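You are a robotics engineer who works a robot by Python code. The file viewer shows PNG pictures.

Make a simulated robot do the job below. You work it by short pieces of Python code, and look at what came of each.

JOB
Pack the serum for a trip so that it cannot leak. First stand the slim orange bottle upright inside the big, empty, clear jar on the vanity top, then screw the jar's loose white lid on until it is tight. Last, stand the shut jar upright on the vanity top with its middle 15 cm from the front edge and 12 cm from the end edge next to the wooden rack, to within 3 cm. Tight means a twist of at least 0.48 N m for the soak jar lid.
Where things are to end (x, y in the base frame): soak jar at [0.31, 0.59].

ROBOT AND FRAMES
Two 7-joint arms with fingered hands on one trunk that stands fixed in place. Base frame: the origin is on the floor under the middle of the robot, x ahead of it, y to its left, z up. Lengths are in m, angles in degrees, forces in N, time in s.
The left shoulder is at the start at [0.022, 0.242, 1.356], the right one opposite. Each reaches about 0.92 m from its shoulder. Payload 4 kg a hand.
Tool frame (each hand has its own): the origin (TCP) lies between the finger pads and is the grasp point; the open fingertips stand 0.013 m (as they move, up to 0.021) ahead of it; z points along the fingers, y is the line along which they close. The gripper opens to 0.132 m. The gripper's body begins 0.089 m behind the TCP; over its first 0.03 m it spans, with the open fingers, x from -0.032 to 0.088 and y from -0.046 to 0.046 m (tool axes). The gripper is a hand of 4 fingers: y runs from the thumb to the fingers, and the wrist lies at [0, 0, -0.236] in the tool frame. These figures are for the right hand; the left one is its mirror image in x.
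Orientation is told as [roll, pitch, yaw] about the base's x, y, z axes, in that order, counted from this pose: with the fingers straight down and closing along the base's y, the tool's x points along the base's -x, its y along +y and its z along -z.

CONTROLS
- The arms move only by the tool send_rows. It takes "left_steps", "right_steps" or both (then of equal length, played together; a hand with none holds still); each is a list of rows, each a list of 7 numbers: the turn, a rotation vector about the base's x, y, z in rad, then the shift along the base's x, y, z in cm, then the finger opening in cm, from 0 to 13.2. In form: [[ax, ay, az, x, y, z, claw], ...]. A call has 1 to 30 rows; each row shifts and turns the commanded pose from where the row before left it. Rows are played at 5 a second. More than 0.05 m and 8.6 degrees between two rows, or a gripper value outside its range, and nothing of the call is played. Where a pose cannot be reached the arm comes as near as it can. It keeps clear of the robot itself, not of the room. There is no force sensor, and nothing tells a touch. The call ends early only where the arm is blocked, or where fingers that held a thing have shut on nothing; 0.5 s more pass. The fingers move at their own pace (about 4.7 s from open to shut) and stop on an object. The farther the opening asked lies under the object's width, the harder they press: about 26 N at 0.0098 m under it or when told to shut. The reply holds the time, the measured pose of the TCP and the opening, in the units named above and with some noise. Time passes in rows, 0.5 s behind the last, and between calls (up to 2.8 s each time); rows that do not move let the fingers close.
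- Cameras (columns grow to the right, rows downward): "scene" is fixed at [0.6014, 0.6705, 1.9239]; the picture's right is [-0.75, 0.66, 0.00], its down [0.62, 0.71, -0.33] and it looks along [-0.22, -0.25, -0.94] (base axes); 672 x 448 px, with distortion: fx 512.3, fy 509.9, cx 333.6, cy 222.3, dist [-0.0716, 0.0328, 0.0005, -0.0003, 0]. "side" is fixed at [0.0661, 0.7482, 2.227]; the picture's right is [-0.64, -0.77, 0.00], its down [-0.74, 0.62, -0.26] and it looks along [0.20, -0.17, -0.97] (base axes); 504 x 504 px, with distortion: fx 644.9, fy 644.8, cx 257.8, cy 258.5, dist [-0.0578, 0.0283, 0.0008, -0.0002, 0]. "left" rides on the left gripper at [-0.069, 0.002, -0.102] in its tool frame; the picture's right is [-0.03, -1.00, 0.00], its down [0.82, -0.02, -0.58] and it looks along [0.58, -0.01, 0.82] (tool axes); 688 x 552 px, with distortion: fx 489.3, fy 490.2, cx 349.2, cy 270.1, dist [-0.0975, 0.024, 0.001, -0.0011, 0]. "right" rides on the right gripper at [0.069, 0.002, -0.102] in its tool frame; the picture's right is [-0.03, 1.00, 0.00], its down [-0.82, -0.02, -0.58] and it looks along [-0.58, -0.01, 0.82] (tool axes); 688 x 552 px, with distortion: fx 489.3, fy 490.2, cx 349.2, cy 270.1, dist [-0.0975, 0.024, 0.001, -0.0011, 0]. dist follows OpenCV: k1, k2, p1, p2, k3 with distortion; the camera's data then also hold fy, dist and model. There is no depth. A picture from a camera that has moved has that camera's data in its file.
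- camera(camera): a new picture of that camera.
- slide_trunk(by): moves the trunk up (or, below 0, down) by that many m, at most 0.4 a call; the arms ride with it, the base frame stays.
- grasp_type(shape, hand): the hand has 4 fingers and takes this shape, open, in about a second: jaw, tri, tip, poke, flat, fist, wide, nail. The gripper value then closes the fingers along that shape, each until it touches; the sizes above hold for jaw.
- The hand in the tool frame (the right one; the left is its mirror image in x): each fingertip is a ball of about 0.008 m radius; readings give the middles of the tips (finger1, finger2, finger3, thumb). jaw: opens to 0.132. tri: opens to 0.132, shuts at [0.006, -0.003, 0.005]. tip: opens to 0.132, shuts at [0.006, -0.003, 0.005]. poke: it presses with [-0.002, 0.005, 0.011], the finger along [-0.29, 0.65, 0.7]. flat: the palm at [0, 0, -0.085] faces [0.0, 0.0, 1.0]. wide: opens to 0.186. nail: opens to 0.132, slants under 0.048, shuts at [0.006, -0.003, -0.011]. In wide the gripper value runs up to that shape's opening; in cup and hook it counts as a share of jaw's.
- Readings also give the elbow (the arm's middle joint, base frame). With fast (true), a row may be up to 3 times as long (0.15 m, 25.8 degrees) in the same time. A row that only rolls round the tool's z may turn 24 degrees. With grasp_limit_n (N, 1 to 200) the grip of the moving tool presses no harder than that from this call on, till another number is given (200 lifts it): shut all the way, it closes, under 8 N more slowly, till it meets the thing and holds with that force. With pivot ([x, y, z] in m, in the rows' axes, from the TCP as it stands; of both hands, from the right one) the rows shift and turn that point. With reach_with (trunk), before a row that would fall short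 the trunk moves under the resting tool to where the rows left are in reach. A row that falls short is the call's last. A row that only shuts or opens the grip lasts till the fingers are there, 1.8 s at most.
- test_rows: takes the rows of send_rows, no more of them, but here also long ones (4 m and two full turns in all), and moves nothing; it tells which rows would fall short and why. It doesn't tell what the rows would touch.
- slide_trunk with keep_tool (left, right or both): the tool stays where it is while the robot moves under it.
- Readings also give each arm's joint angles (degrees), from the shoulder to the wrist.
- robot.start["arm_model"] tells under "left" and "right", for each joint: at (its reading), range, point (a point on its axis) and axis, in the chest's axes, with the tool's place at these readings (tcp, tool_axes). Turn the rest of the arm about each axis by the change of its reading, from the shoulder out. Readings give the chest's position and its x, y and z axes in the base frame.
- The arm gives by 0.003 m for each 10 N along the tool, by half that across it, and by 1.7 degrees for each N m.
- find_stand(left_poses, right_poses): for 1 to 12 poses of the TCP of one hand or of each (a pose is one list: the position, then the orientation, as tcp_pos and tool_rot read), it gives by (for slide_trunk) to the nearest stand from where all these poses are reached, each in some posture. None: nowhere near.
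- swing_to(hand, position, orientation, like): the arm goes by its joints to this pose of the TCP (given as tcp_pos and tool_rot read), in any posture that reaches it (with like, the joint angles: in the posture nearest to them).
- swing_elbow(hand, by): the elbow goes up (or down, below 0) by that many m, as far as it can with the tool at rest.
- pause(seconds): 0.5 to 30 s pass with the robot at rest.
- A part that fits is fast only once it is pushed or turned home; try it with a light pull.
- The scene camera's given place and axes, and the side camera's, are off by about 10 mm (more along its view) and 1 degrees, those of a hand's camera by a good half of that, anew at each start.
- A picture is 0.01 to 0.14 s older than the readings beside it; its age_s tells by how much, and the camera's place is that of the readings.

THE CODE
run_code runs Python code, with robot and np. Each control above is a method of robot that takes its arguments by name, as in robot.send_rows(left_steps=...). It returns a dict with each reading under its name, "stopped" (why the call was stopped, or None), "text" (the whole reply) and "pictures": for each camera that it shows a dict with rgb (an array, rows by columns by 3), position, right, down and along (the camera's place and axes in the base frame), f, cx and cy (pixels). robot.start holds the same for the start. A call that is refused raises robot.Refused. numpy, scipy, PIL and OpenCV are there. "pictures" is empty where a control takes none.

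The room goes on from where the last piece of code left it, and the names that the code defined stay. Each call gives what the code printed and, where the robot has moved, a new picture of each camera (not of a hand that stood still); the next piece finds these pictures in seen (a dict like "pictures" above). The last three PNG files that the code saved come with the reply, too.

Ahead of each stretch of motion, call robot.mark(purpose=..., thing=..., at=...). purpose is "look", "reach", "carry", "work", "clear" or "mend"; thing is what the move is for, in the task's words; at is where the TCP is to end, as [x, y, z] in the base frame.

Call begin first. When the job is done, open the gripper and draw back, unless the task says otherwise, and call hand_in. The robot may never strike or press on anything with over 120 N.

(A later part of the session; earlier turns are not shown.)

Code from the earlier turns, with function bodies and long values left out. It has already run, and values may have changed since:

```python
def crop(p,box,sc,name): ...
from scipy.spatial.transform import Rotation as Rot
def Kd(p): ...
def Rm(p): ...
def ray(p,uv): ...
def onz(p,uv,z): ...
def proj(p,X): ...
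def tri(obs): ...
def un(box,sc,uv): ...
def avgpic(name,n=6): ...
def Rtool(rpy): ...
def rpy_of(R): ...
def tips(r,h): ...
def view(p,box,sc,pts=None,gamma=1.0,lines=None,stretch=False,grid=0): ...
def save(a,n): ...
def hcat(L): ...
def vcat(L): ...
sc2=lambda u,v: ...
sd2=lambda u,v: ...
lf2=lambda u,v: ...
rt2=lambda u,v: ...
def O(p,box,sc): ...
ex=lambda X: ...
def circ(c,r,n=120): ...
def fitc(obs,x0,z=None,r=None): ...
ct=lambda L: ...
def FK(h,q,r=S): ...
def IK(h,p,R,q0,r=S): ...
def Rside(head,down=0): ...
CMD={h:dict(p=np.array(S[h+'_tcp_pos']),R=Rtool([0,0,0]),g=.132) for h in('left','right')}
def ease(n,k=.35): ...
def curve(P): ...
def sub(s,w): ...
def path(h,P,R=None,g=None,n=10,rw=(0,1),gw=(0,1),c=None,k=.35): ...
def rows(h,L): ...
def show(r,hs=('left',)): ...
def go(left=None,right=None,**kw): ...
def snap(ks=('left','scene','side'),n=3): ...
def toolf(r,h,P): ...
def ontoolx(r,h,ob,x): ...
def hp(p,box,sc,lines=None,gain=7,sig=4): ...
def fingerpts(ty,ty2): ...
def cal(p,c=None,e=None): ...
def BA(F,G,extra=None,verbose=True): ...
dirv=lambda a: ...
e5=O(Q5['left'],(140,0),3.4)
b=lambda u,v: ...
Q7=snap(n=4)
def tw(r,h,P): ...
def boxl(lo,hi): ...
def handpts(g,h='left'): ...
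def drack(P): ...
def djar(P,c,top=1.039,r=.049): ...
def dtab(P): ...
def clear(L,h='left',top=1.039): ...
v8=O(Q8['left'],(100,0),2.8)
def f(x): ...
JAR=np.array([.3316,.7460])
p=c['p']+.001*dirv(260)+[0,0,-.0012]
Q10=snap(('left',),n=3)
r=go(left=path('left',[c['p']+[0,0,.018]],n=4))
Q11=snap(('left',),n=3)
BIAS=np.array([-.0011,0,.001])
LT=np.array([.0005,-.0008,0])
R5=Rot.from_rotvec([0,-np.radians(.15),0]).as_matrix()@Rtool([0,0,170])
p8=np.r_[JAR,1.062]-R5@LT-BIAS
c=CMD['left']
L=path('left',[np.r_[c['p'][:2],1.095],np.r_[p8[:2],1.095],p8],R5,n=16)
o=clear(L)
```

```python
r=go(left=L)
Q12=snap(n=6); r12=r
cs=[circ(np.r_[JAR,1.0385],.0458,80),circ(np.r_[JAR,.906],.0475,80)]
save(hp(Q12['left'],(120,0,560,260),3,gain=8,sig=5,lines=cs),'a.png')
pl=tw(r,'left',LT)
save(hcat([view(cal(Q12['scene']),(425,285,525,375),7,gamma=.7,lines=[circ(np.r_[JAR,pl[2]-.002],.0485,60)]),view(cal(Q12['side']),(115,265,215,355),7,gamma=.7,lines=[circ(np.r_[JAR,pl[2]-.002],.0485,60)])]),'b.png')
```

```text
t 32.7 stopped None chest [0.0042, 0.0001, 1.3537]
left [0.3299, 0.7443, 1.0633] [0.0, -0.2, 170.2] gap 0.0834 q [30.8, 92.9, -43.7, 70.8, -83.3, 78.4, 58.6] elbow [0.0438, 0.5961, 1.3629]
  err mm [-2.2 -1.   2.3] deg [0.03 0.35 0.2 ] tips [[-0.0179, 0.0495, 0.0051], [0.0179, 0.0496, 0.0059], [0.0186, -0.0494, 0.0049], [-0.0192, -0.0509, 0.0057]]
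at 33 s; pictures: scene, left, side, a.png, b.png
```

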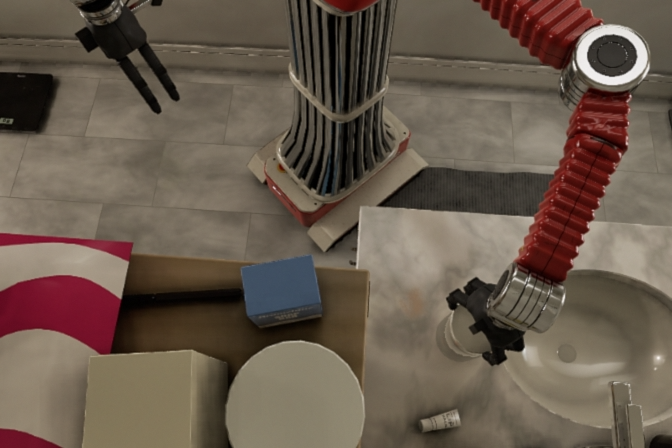

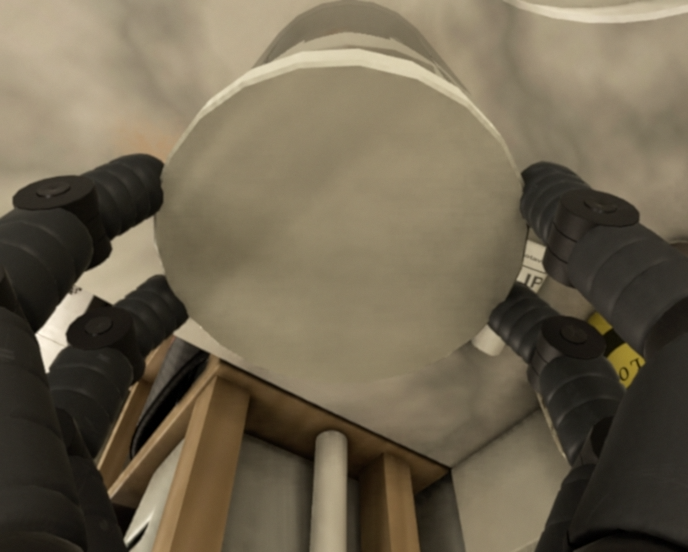

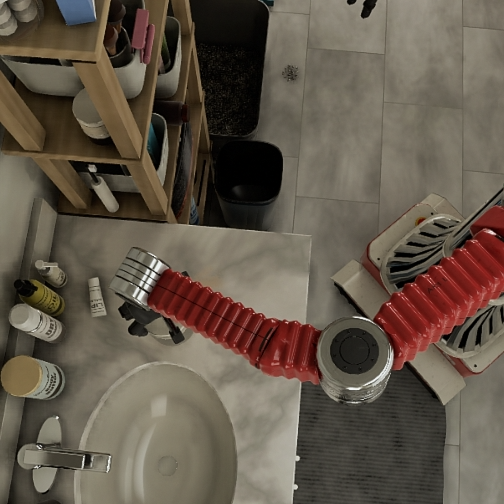

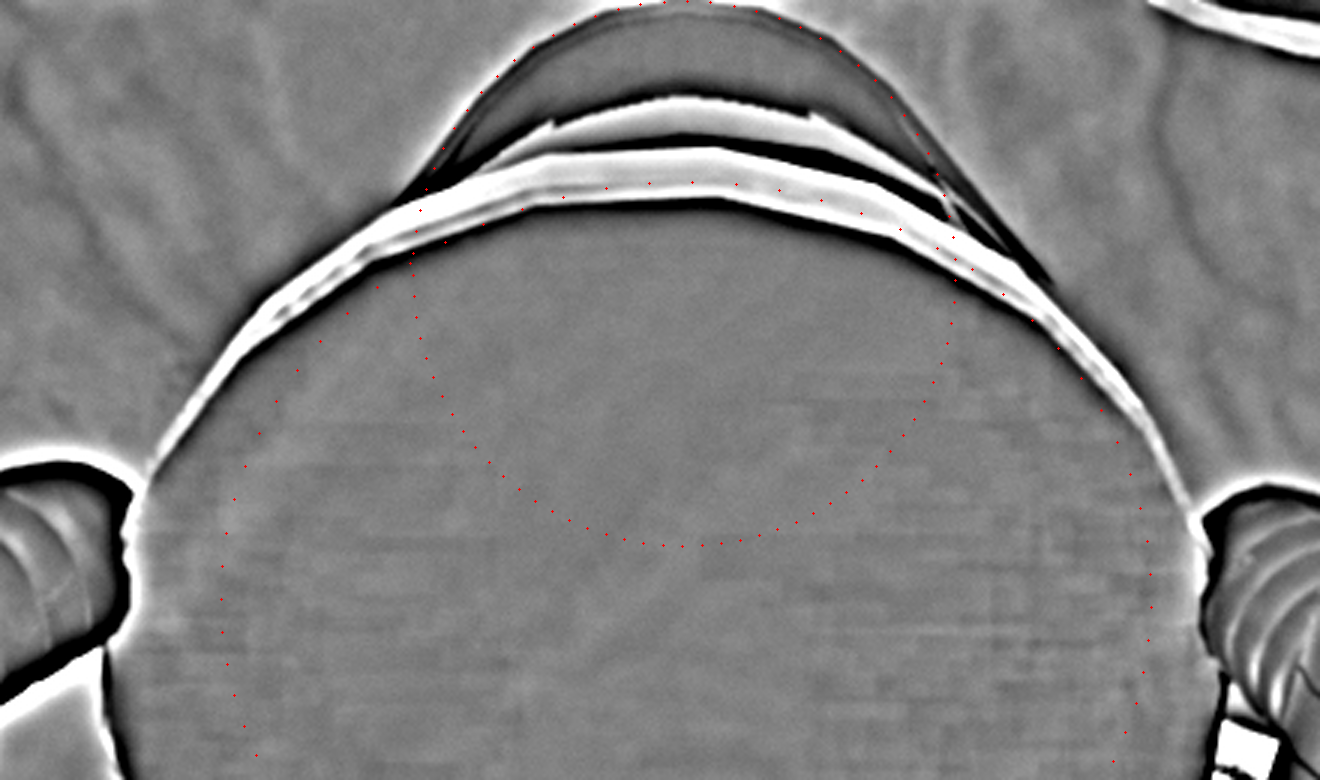

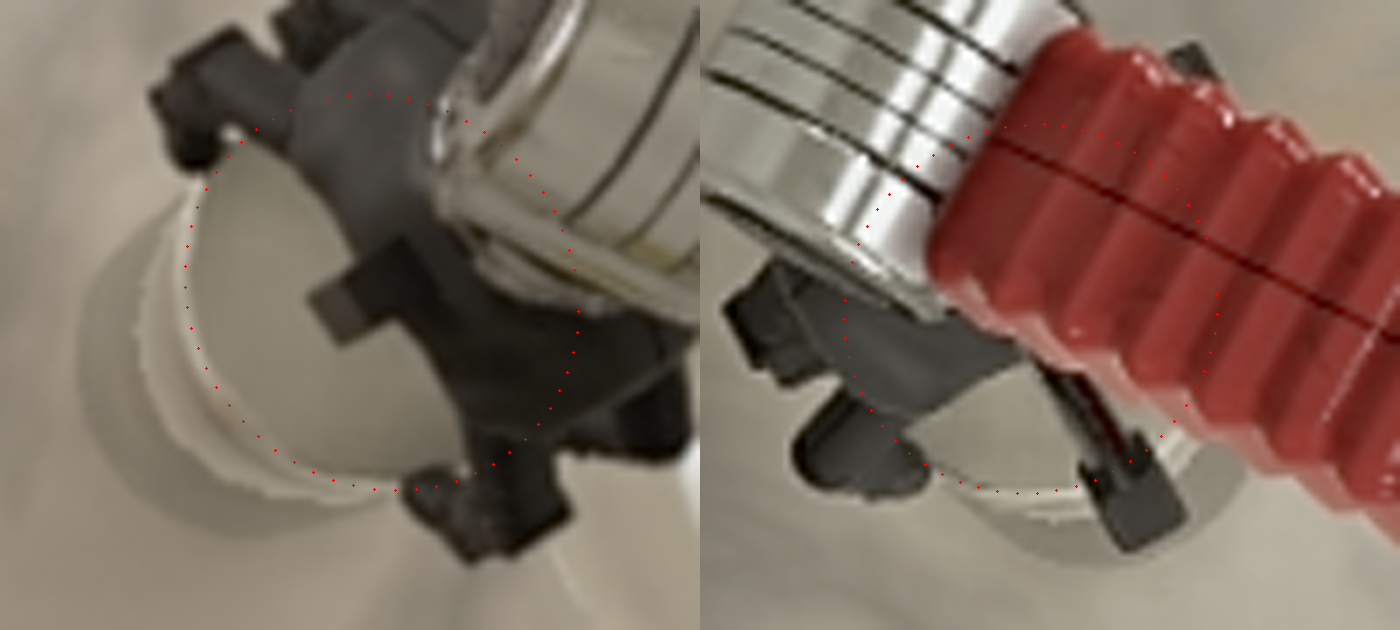

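```python
v12=O(Q12['left'],(120,0),3)
base12=[v12(480,93),v12(530,48),v12(600,14),v12(680,3),v12(760,9),v12(835,39),v12(895,88)]
for rr in(.0475,.048,.0485): print('jar',fitc(base12,[.33,.74,.907,.048],z=.907,r=rr))
print('jar free',fitc(base12,[.33,.74,.907,.048],z=.907))
w=O(Q12['left'],(0,40),2)
lid12=[v12(540,208),v12(720,199),v12(893,236),v12(375,260),v12(243,355),v12(1035,312),w(312,400),w(330,472),w(383,556),w(500,645),w(680,686),w(800,667),w(900,627),w(975,567),w(1036,470),w(1051,385)]
print('lid',fitc(lid12,[.33,.74,1.06,.048],r=.0475), fitc(lid12,[.33,.74,1.06,.048],r=.0470)[0])
# jar wall silhouettes: distance of the axis from the vertical tangent planes
for uv in[(400,198),(440,148),(1052,280),(960,172)]:
    o_,v_=ray(cal(Q12['left']),v12(*uv)[1]); n=np.array([-v_[1],v_[0]]); n/=np.linalg.norm(n); print(uv,round((JAR-o_[:2])@n,4),n.round(2))
print(toolf(r12,'left',Q12['left']['position']))
```

```text
jar (array([0.3312, 0.747 , 0.907 , 0.0475]), array([ 0.4,  0.2, -0.1, -0.7, -0.2,  0.2,  0.4,  0. ,  0. ]))
jar (array([0.3318, 0.7469, 0.907 , 0.048 ]), array([ 0.3,  0.2, -0. , -0.6, -0.2,  0.2,  0.3,  0. ,  0. ]))
jar (array([0.3324, 0.7469, 0.907 , 0.0485]), array([ 0.2,  0.2,  0. , -0.5, -0.1,  0.2,  0.2,  0. ,  0. ]))
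jar free (array([0.3342, 0.7466, 0.907 , 0.0502]), array([-0.1,  0.2,  0.1, -0.3,  0.1,  0.2, -0.1,  0. ]))
lid (array([0.3294, 0.7443, 1.0601, 0.0475]), array([-0.3, -0.3,  0. , -0. , -0. ,  0.3,  0.1,  0.2,  0.1,  0.1, -0.1, -0.7,  0.1,  0.3,  0.3, -0.2, -0. ])) [0.3287 0.7444 1.0612 0.047 ]
(400, 198) 0.0475 [0.77 0.64]
(440, 148) 0.0472 [0.76 0.65]
(1052, 280) -0.049 [-0.58  0.81]
(960, 172) -0.0486 [-0.57  0.82]
[-0.06906868  0.00283816 -0.09985951]
at 33 s; pictures: none, as the robot has not moved
```

```python
c=CMD['left']; pc=c['p']+[.0023,.0023,0]
R5=Rot.from_rotvec([0,-np.radians(.15),0]).as_matrix()@R5
r=go(left=path('left',[np.r_[pc[:2],1.058],np.r_[pc[:2],1.055],np.r_[pc[:2],1.044]],R5,n=7))
Q13=snap(n=4); r13=r
save(hp(Q13['left'],(120,0,560,400),3,gain=8,sig=5,lines=cs),'a.png')
pl=tw(r,'left',LT)
save(hcat([view(cal(Q13['scene']),(425,285,525,375),7,gamma=.7,lines=[circ(np.r_[JAR,pl[2]-.002],.0485,60)]),view(cal(Q13['side']),(115,265,215,355),7,gamma=.7,lines=[circ(np.r_[JAR,pl[2]-.002],.0485,60)])]),'b.png')
print(r['text'])
```

```text
t 34.6 stopped None chest [0.0037, -0.0005, 1.3537]
left [0.3335, 0.7467, 1.0491] [-0.2, 0.5, 170.3] gap 0.0835 q [30.1, 91.6, -44.1, 69.4, -83.3, 76.5, 57.9] elbow [0.0444, 0.5953, 1.3544]
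  err mm [-0.9 -0.9  5.1] deg [ 0.11 -0.23  0.3 ] tips [[-0.0179, 0.0495, 0.0051], [0.0179, 0.0496, 0.0059], [0.0186, -0.0494, 0.0049], [-0.017, -0.0532, 0.0051]]
time: 34.6
left_tcp_pos: [0.3335, 0.7467, 1.0491]
left_tool_rot: [-0.2, 0.5, 170.3]
left_finger_gap: 0.0835
left_shape: tri
left_fingertips: [[-0.0179, 0.0495, 0.0051], [0.0179, 0.0496, 0.0059], [0.0186, -0.0494, 0.0049], [-0.017, -0.0532, 0.0051]]
left_joint angles: [30.1, 91.6, -44.1, 69.4, -83.3, 76.5, 57.9]
left_elbow: [0.0444, 0.5953, 1.3544]
right_tcp_pos: [0.5034, 0.0652, 1.2259]
right_tool_rot: [0.1, 0.1, 0.0]
right_finger_gap: 0.1319
right_shape: jaw
right_fingertips: [[0.0185, 0.0741, 0.0048], [-0.0182, 0.0741, 0.0055], [-0.0175, -0.0735, 0.0048], [0.0176, -0.0745, 0.0052]]
right_joint angles: [85.3, -1.2, -63.1, 73.6, 76.4, -114.1, -19.3]
right_elbow: [0.3737, -0.2088, 1.3366]
left joints allow a turn about the tool's z of: [230.0, -110.0]
trunk travel left (down, up): [-0.582, 0.174]
chest position: [0.0037, -0.0005, 1.3537]
chest axes: [[1.0, 0.0, -0.0096], [0.0, 1.0, 0.0003], [0.0096, -0.0003, 1.0]]
at 35 s; pictures: scene, left, side, a.png, b.png
```

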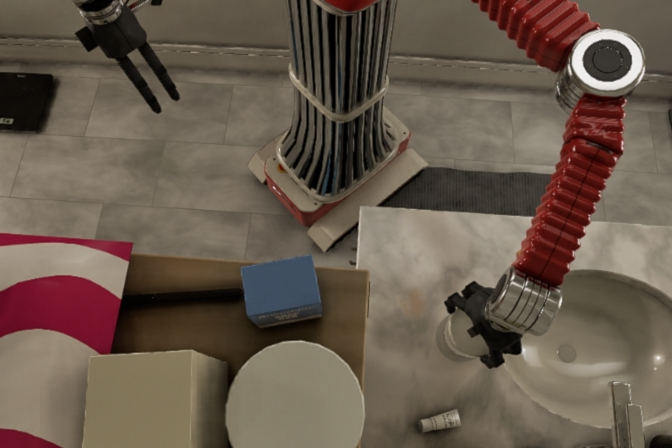

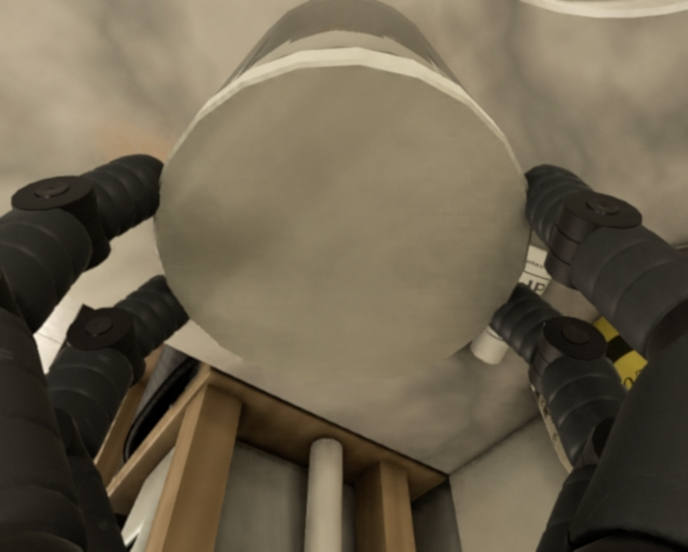

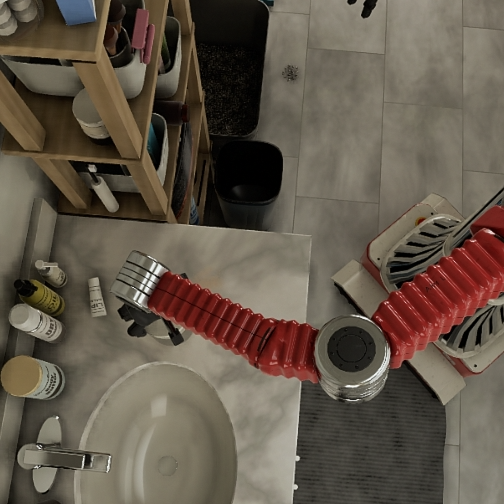

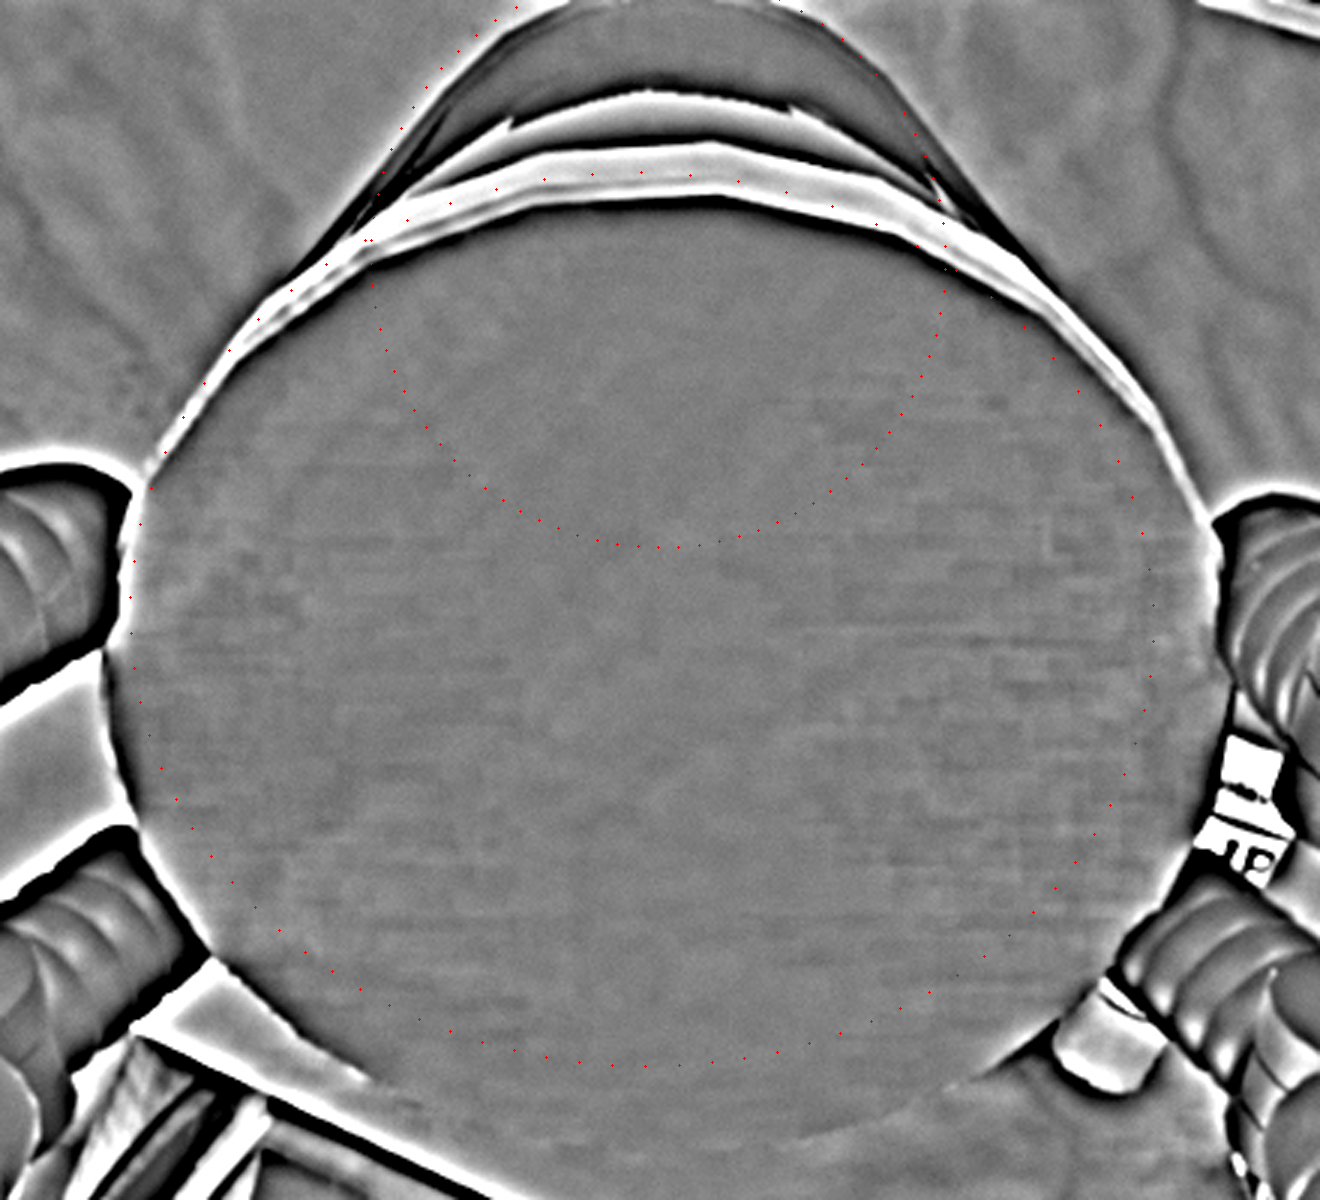

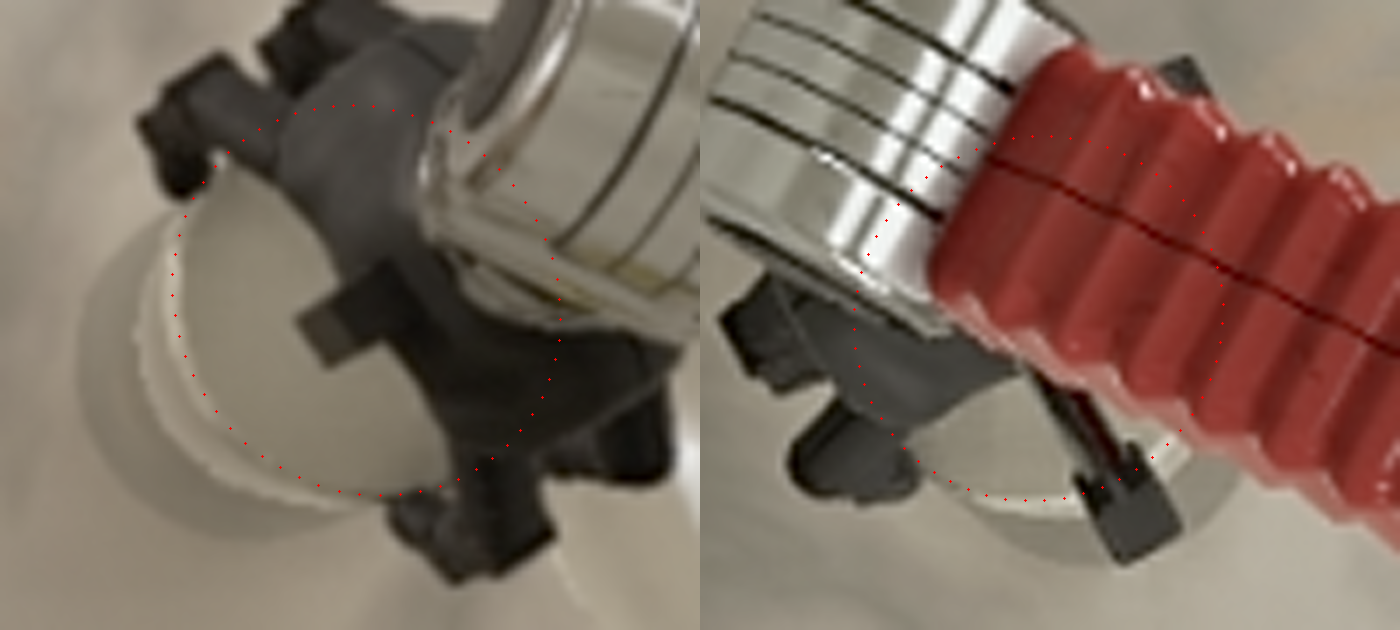

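```python
def turn(h,deg,dz,n,piv=np.zeros(3),k=.3,dxy=(0,0)):
    c=CMD[h]; o=c['p']+c['R']@piv; L=[]
    for s in ease(n,k):
        R=Rot.from_euler('z',deg*s,degrees=True).as_matrix()@c['R']; L.append(dict(p=o-R@piv+np.r_[dxy,dz]*s,R=R,g=c['g']))
    return L
LT=np.array([.0005,-.001,0])
robot.mark(purpose='work',thing='white lid',at=[.333,.747,1.044])
r=go(left=turn('left',-67.5,0,9,LT,k=.15))
Q14=snap(n=4); r14=r
save(vcat([hp(Q13['left'],(190,0,500,110),4,gain=8,sig=5),hp(Q14['left'],(190,0,500,110),4,gain=8,sig=5)]),'a.png')
pl=tw(r,'left',LT)
save(hcat([view(cal(Q14['scene']),(425,285,525,375),7,gamma=.7,lines=[circ(np.r_[JAR,pl[2]-.002],.0485,60)]),view(cal(Q14['side']),(115,265,215,355),7,gamma=.7,lines=[circ(np.r_[JAR,pl[2]-.002],.0485,60)])]),'b.png')
```

```text
t 36.9 stopped None chest [0.0037, -0.0002, 1.3537]
left [0.3324, 0.7477, 1.0478] [-0.2, 0.2, 102.7] gap 0.0834 q [29.5, 91.2, -43.1, 68.6, -83.5, 77.1, -10.2] elbow [0.0498, 0.5947, 1.3564]
  err mm [-1.6 -1.1  3.8] deg [ 0.13 -0.12  0.2 ] tips [[-0.0179, 0.0495, 0.0051], [0.0179, 0.0496, 0.0059], [0.0186, -0.0494, 0.0049], [-0.0192, -0.0511, 0.0066]]
at 37 s; pictures: scene, left, side, a.png, b.png
```

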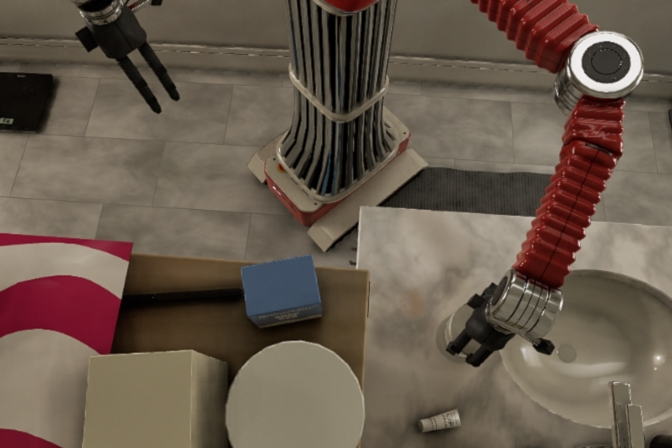

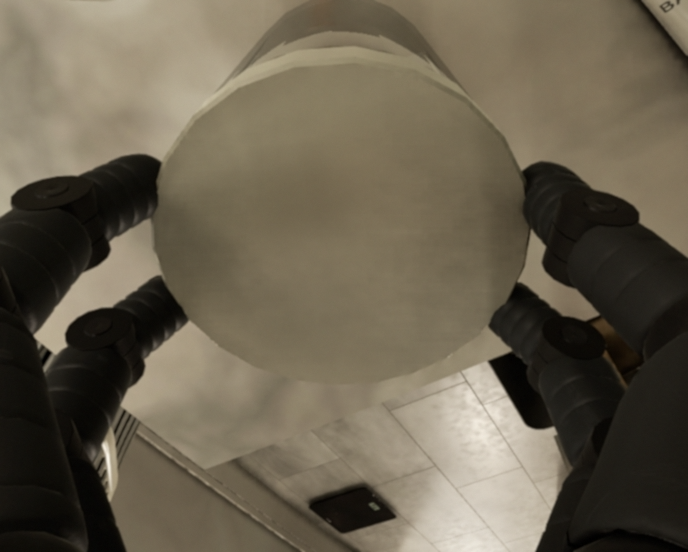

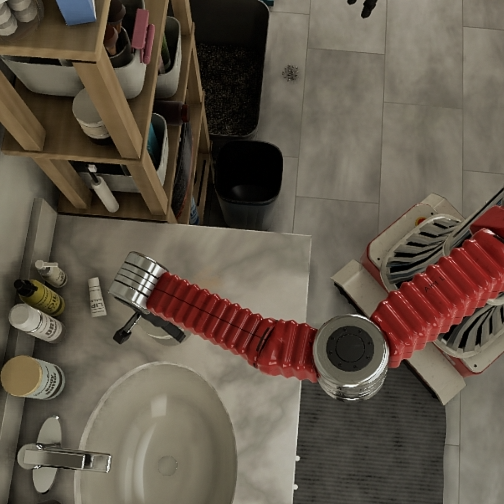

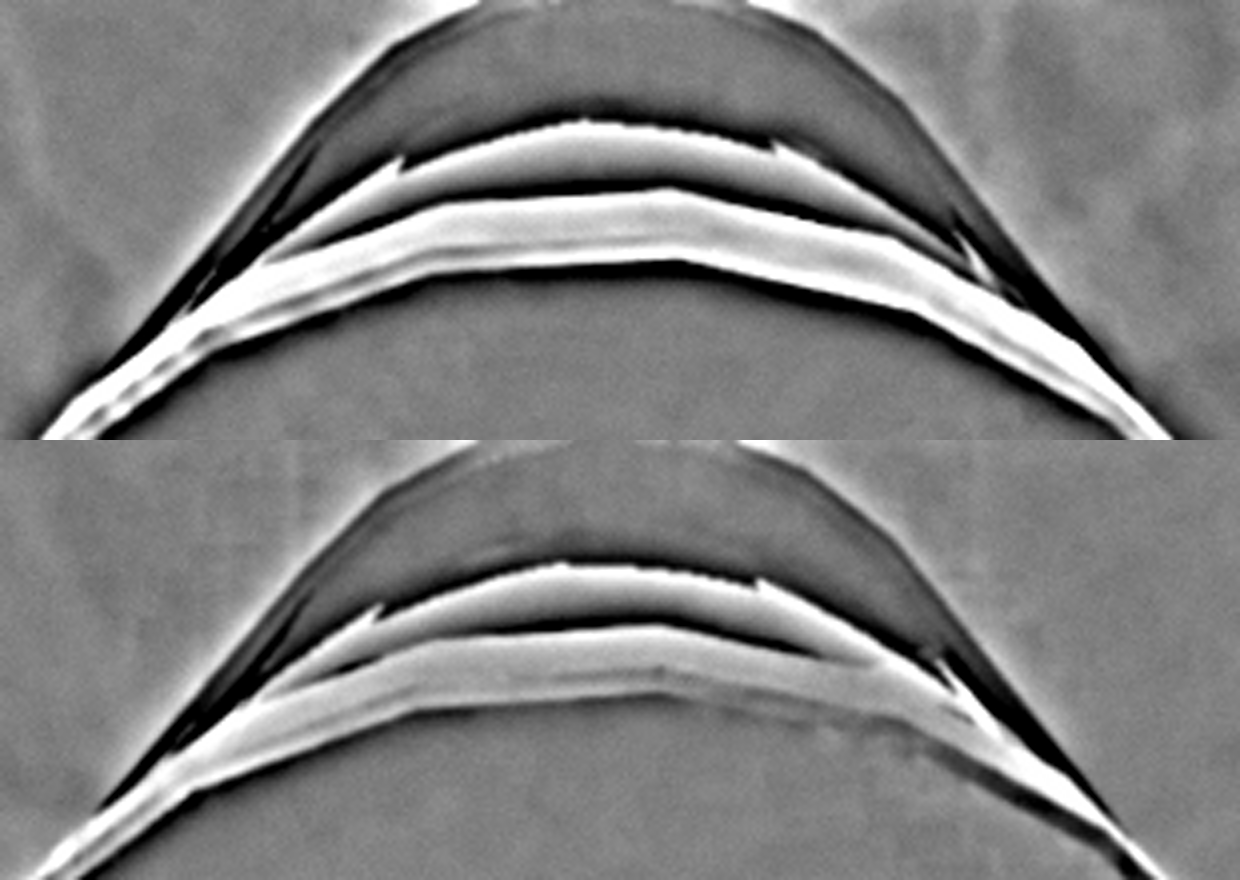

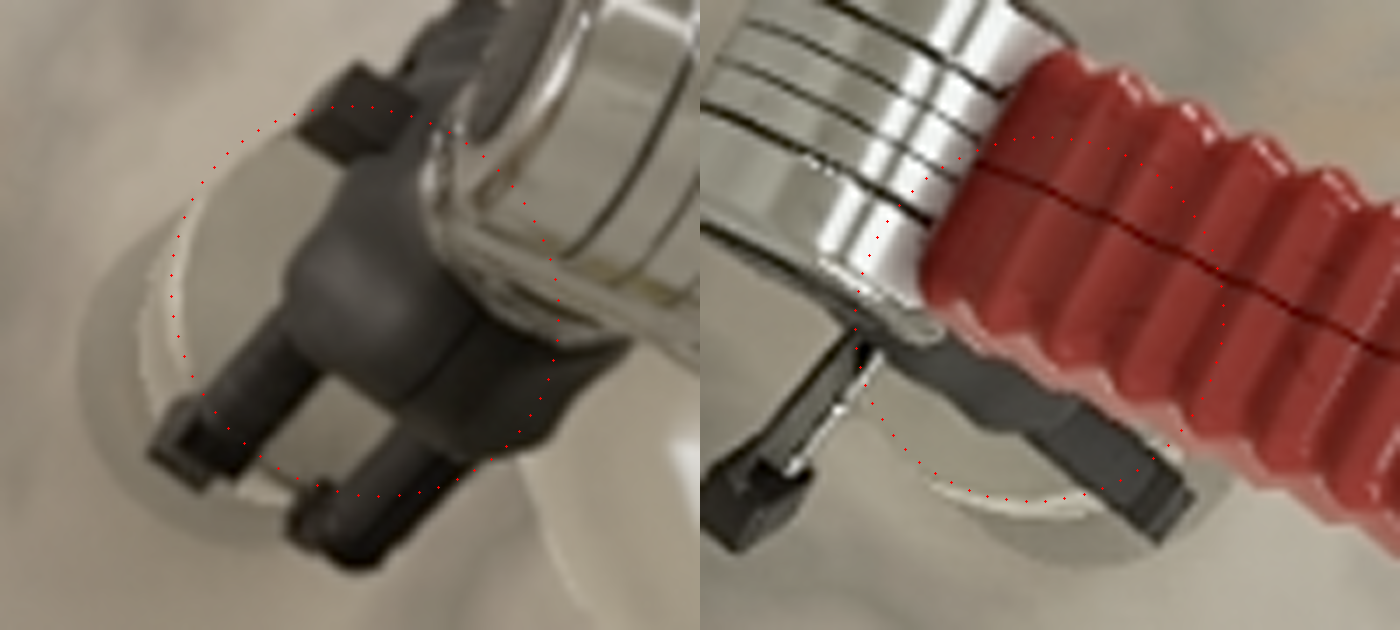

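```python
def ang(ob,z,c): P=onz(cal(ob[0]),ob[1],z); return np.degrees(np.arctan2(P[1]-c[1],P[0]-c[0]))%360
a_=np.array([ang(e5(*uv),1.038,[.3349,.7456]) for uv in[(195,350),(335,256),(500,200),(700,182),(900,222),(1070,305),(1180,420)]]); print(a_.round(1),np.diff(a_).round(1))
e7=O(Q7['left'],(140,0),3.4)
a_=np.array([ang(e7(*uv),1.038,[.3318,.7462]) for uv in[(190,325),(365,250),(572,220),(795,240),(985,318),(1120,430)]]); print(a_.round(1),np.diff(a_).round(1))
a_=np.array([ang(ob,.9185,[.4294,.6331]) for ob in [v8(843,137),v8(730,107),v8(608,107),v8(492,140),v8(412,195),v8(326,292),v8(289,384),v8(280,478),v8(301,575)]]); print(a_.round(1),np.diff(a_).round(1))
def oncyl(ob,c,rr):
    o,v=ray(cal(ob[0]),ob[1]); d=o[:2]-c; A_=v[:2]@v[:2]; B_=d@v[:2]; t=(-B_-np.sqrt(B_*B_-A_*(d@d-rr*rr)))/A_; P=o+t*v; return round(float(np.degrees(np.arctan2(P[1]-c[1],P[0]-c[0]))%360),1),round(float(P[2]),3)
f13=O(Q13['left'],(190,0),4); f14=O(Q14['left'],(190,0),4)
print([oncyl(f13(*uv),np.array([.332,.747]),.0483) for uv in[(403,160),(585,122),(773,145)]])
print([oncyl(f14(u,v-440),np.array([.332,.747]),.0483) for u,v in[(382,607),(562,565),(757,582)]])
print(Q13['left']['position'],Q14['left']['position'],Q12['left']['position'])
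save(hcat([hp(Q13['scene'],(428,297,508,370),8,gain=9),hp(Q14['scene'],(428,297,508,370),8,gain=9)]),'a.png')
save(hcat([hp(Q13['side'],(130,280,202,352),9,gain=9),hp(Q14['side'],(130,280,202,352),9,gain=9)]),'b.png')
```

```text
[152.6 137.3 123.2 107.9  92.3  76.6  61.5] [-15.2 -14.1 -15.3 -15.6 -15.7 -15.2]
[143.9 128.8 113.6  97.7  82.2  66.9] [-15.1 -15.2 -15.9 -15.6 -15.3]
[149.5 164.1 179.2 194.3 206.9 224.8 239.3 253.8 269.7] [14.6 15.1 15.1 12.6 17.9 14.5 14.5 15.8]
[(185.4, 1.022), (172.0, 1.017), (157.5, 1.017)]
[(120.7, 1.005), (105.6, 1.0), (88.5, 0.996)]
[0.264  0.7564 1.1492] [0.3153 0.8156 1.1486] [0.2617 0.7532 1.1634]
at 37 s; pictures: a.png, b.png
```

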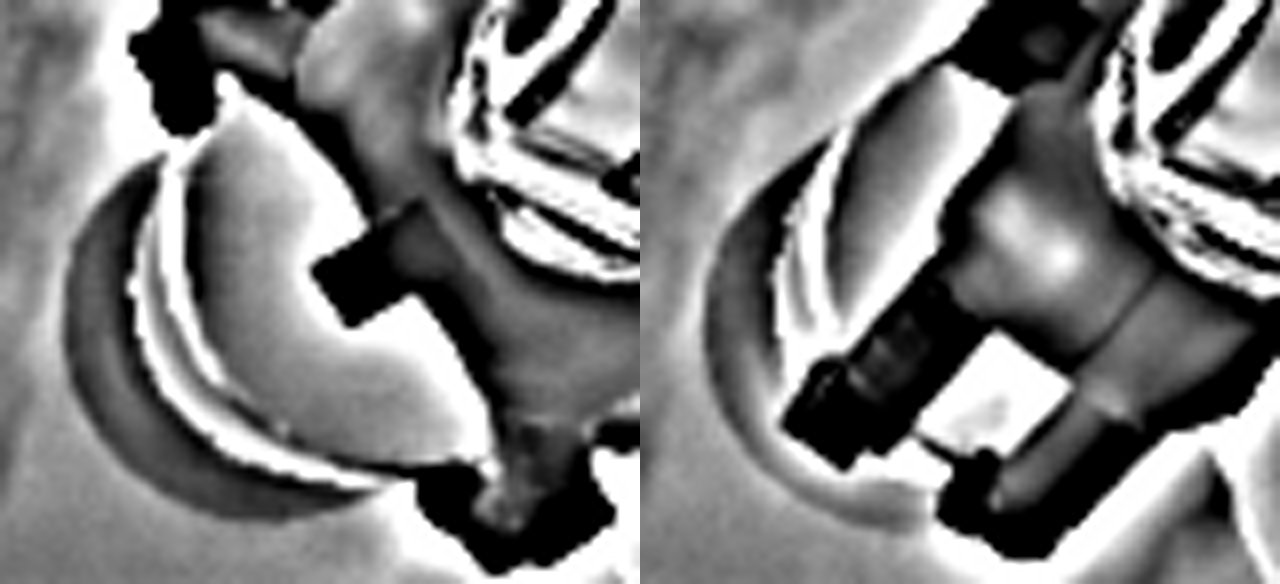

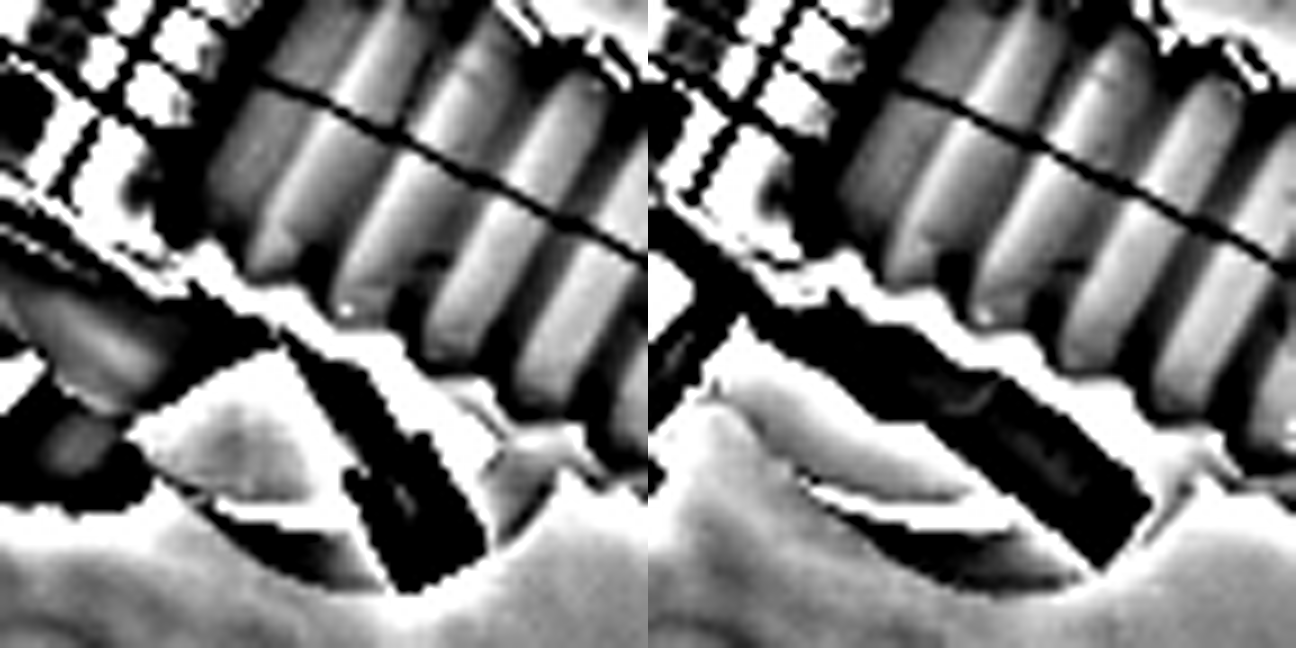

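```python
c=CMD['left']
robot.mark(purpose='clear',thing='white lid',at=(c['p']+[0,0,.003]).tolist())
r=go(left=[dict(c,p=c['p']+[0,0,.0015],g=.087),dict(c,p=c['p']+[0,0,.0025],g=.092),dict(c,p=c['p']+[0,0,.003],g=.097),dict(c,p=c['p']+[0,0,.003],g=.106)])
Q15=snap(n=4); r15=r
save(vcat([hp(Q14['left'],(130,0,560,400),2,gain=8,sig=5),hp(Q15['left'],(130,0,560,400),2,gain=8,sig=5)]),'a.png')
save(vcat([hp(Q14['left'],(190,0,500,110),4,gain=8,sig=5),hp(Q15['left'],(190,0,500,110),4,gain=8,sig=5)]),'b.png')
```

```text
t 39.4 stopped None chest [0.004, 0.0, 1.3537]
left [0.3336, 0.7473, 1.0482] [-0.1, 0.3, 102.5] gap 0.1038 q [29.5, 91.0, -43.0, 68.3, -83.6, 77.3, -10.5] elbow [0.0493, 0.5969, 1.3533]
  err mm [-0.4 -1.5  1.2] deg [ 0.01 -0.05  0.  ] tips [[-0.0182, 0.0614, 0.0048], [0.0178, 0.0599, 0.0045], [0.0178, -0.061, 0.0051], [-0.0188, -0.0615, 0.0047]]
at 39 s; pictures: scene, left, side, a.png, b.png
```

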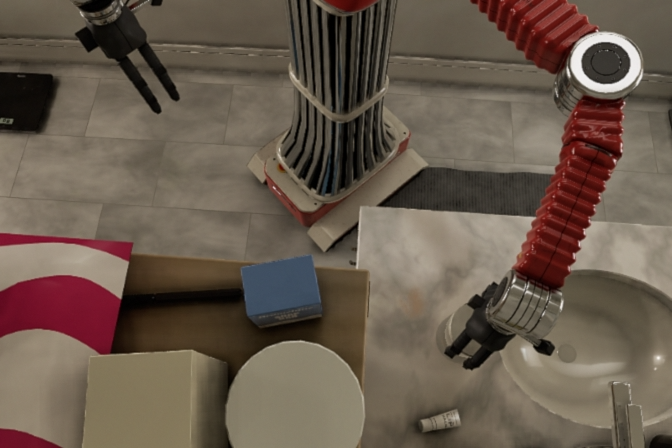

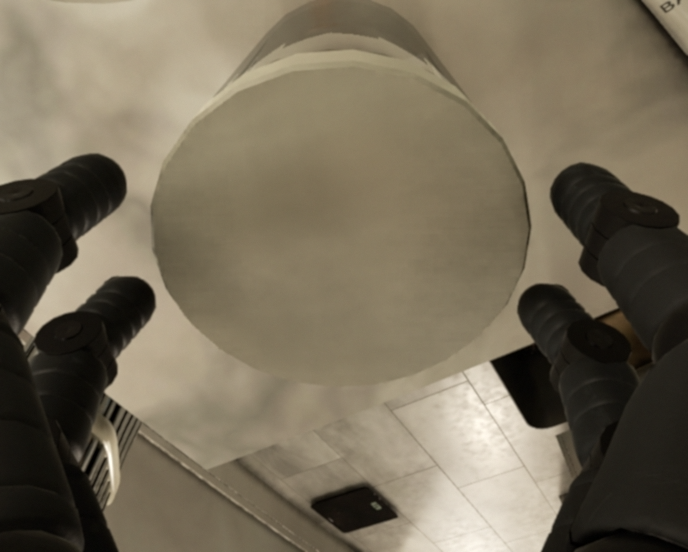

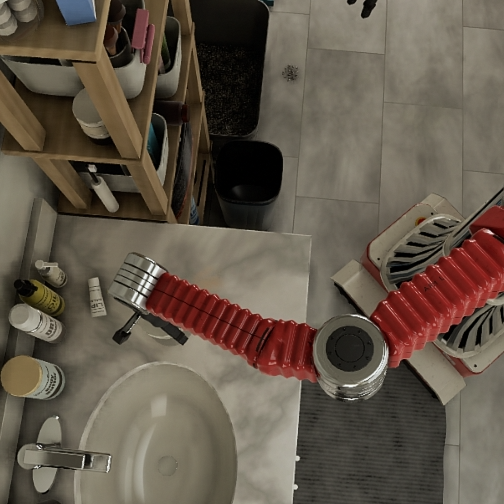

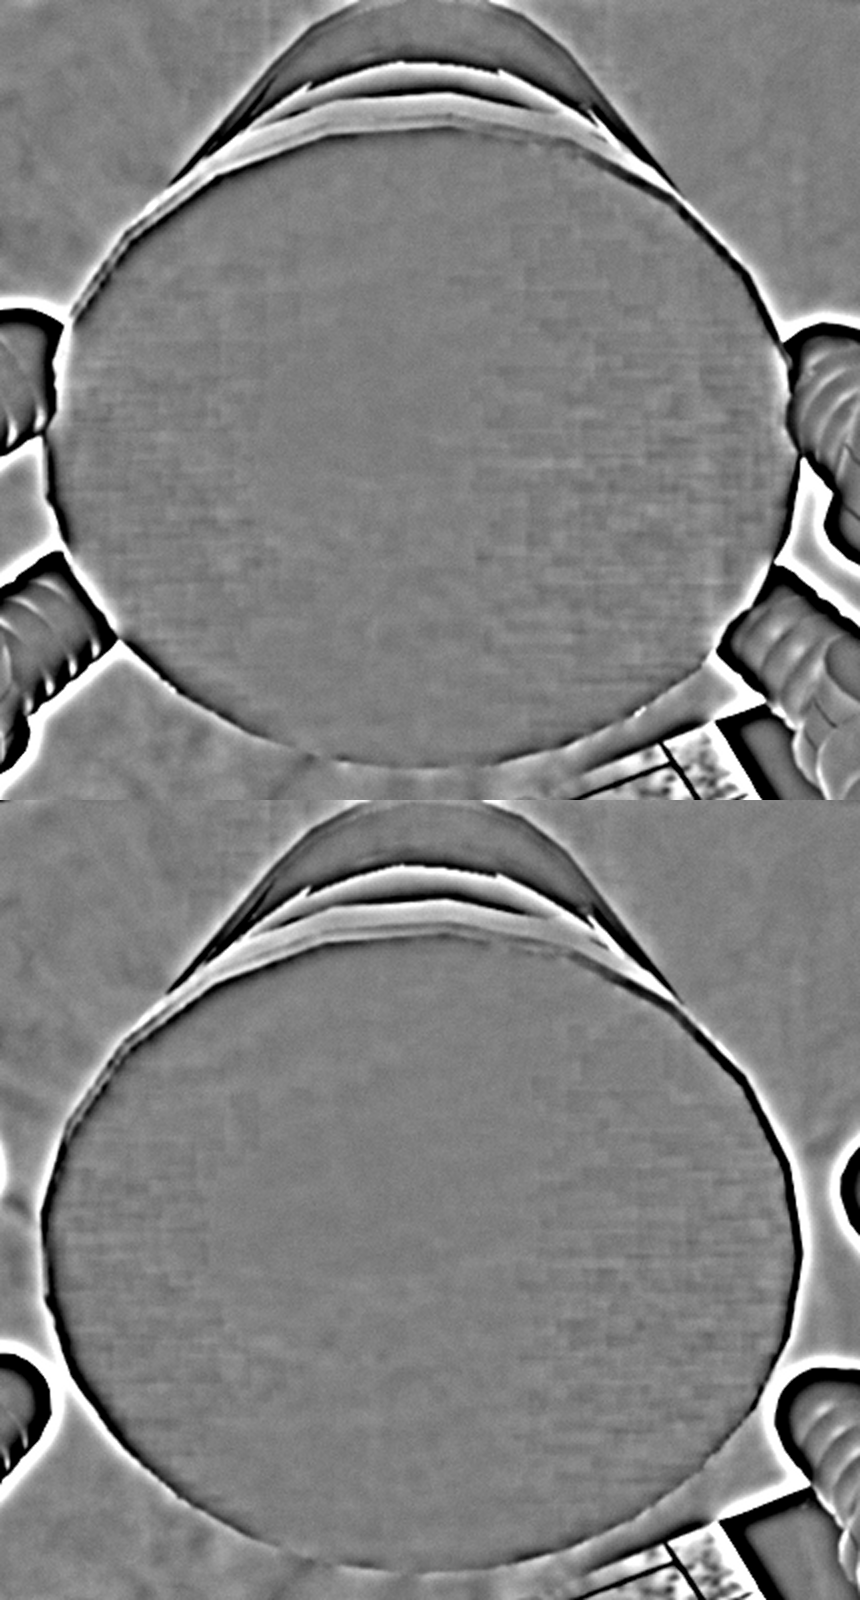

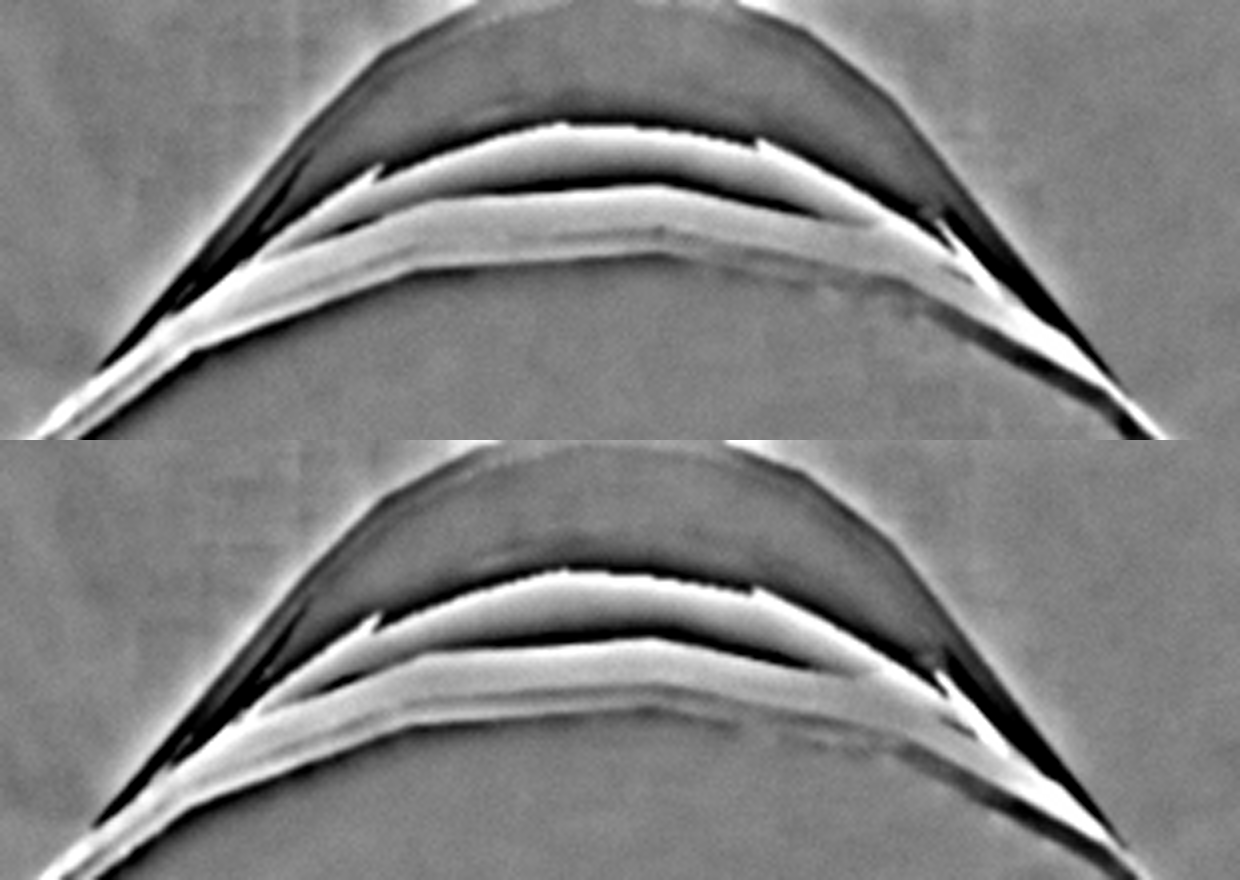

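```python
JAR=np.array([.3325,.7472]); ZT=.9045; ZG=ZT+.068
def sim(h,L,q,r,step=2):
    for i,d in enumerate(L):
        q,e,el=IK(h,d['p'],d['R'],q,r)
        if i%step==step-1 or e>1: print(i,q,e,el)
    return q
def swing(head,n,back=.025,z1=1.03):
    c=CMD['left']; y0=rpy_of(c['R'])[2]; L=[]
    f=curve([c['p'],c['p']+[0,0,.02]-.5*back*dirv(head),np.r_[JAR,z1]-back*dirv(head)])
    for s in ease(n,.25):
        L.append(dict(p=f(s),R=Rtool([0,-90*s,y0+(head-y0)*sub(s,(0,.65))]),g=min(.132,c['g']+.005*(len(L)+1))))
    return L
for head in (45,15):
    print('head',head)
    L=swing(head,18); L2=path('left',[np.r_[JAR,ZG]],n=4,c=L[-1])
    q=sim('left',L+L2,np.array(r['left_joint angles']),r)
    L3=[dict(p=np.r_[JAR,ZG+.03],R=Rside(head),g=.1),dict(p=np.r_[.34,.5,ZG+.03],R=Rside(head/2-10),g=.1),dict(p=np.r_[.42,.17,ZG+.03],R=Rside(-35),g=.1)]
    print(robot.test_rows(left_steps=rows('left',L+L2+L3))['text'])
    sim('left',L3,q,r,1)
```

```text
head 45
1 [ 29.2  91.6 -43.2  71.  -86.6  76.3  -9. ] 0.0 [0.048 0.596 1.356]
3 [ 27.1  96.  -45.6  82.5 -95.3  70.4  -5.5] 0.0 [0.035 0.596 1.378]
5 [  24.7  103.1  -51.8   97.  -109.6   58.4   -0.9] 0.0 [0.017 0.592 1.414]
7 [  25.2  108.6  -62.6  108.3 -135.2   45.4   11. ] 0.0 [-0.     0.586  1.44 ]
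9 [  78.   111.2 -110.3  113.2 -164.    43.9    7. ] 0.04 [-0.078  0.582  1.366]
11 [ 143.4  147.  -134.2  113.  -164.    42.6  -53.6] 4.47 [-0.131  0.453  1.115]
12 [ 140.7  147.  -134.1  111.  -164.    34.   -52.5] 19.42 [-0.142  0.453  1.123]
13 [ 139.2  147.  -134.5  108.2 -164.    25.2  -52.5] 34.42 [-0.149  0.453  1.127]
14 [ 138.7  147.  -135.1  104.7 -164.    16.4  -53.4] 47.57 [-0.151  0.453  1.128]
15 [ 138.9  147.  -135.9  101.2 -164.     8.9  -54.7] 56.57 [-0.149  0.453  1.127]
16 [ 139.4  147.  -136.5   99.  -164.     4.5  -55.6] 60.96 [-0.148  0.453  1.126]
17 [ 139.5  147.  -136.6   98.5 -164.     3.5  -55.8] 61.82 [-0.147  0.453  1.125]
18 [ 140.7  147.  -137.6   96.4 -164.     1.8  -56.6] 61.46 [-0.142  0.452  1.121]
19 [ 141.4  147.  -147.    98.   -66.3  -20.6 -155.4] 22.61 [-0.138  0.449  1.116]
20 [ 144.   147.  -147.    93.5  -71.2  -16.5 -151.1] 30.87 [-0.127  0.449  1.109]
21 [ 145.1  147.  -147.    91.6  -74.2  -14.9 -148.5] 33.99 [-0.122  0.449  1.106]
every row is in reach
left fingertips at the last pose, as now bent (base frame): [[0.458, 0.217, 1.021], [0.457, 0.216, 0.985], [0.388, 0.117, 0.986], [0.388, 0.117, 1.023]]
0 [ 144.1  147.  -147.    95.9  -67.   -19.5 -155.9] 19.99 [-0.127  0.449  1.108]
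1 [ 122.4  147.  -147.   120.7 -164.    -4.9  -59.1] 63.22 [-0.207  0.449  1.181]
2 [  59.4   59.2 -125.7  116.3  -83.9  -60.6 -131.4] 0.01 [0.187 0.533 1.235]
head 15
1 [ 29.2  91.6 -43.2  71.  -86.6  76.2  -9.8] 0.0 [0.048 0.596 1.356]
3 [ 26.9  97.2 -46.7  83.  -94.1  68.  -10.8] 0.0 [0.032 0.596 1.384]
5 [  25.4  106.7  -56.5   97.9 -106.8   48.2  -13.7] 0.0 [0.006 0.588 1.432]
7 [  32.9  112.7  -74.6  105.6 -134.7   24.1   -9. ] 0.0 [-0.029  0.58   1.451]
9 [  69.5  115.5 -107.4  102.  -162.8    5.2  -11.2] 0.0 [-0.097  0.574  1.391]
11 [ 100.3  122.9 -128.3   96.4 -164.    -7.2  -29. ] 0.0 [-0.143  0.552  1.307]
13 [ 119.6  132.2 -137.6   91.7 -164.   -15.9  -41.6] 0.0 [-0.16   0.518  1.227]
15 [ 130.1  137.8 -141.6   85.7 -164.   -26.   -48.6] 0.0 [-0.153  0.494  1.178]
17 [ 132.5  138.8 -142.7   83.8 -163.4  -29.2  -50.6] 0.0 [-0.149  0.489  1.167]
19 [ 137.9  138.5 -147.    78.4 -164.   -30.9  -52. ] 2.26 [-0.13   0.489  1.151]
20 [ 139.9  140.7 -147.    79.7 -164.   -26.7  -54.4] 18.18 [-0.128  0.479  1.138]
21 [ 141.   141.8 -147.    79.9 -164.   -25.2  -55.5] 24.22 [-0.127  0.474  1.132]
every row is in reach
left fingertips at the last pose, as now bent (base frame): [[0.458, 0.217, 1.021], [0.457, 0.216, 0.985], [0.388, 0.117, 0.985], [0.388, 0.117, 1.022]]
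0 [ 139.   138.1 -147.    79.  -164.   -28.5  -52.1] 6.42 [-0.125  0.491  1.149]
1 [ 117.   140.2 -147.   117.  -164.   -15.8  -56.7] 52.29 [-0.199  0.482  1.216]
2 [  60.1   59.  -126.6  116.3  -83.6  -61.1 -131.3] 0.01 [0.189 0.533 1.236]
at 39 s; pictures: scene, side
```

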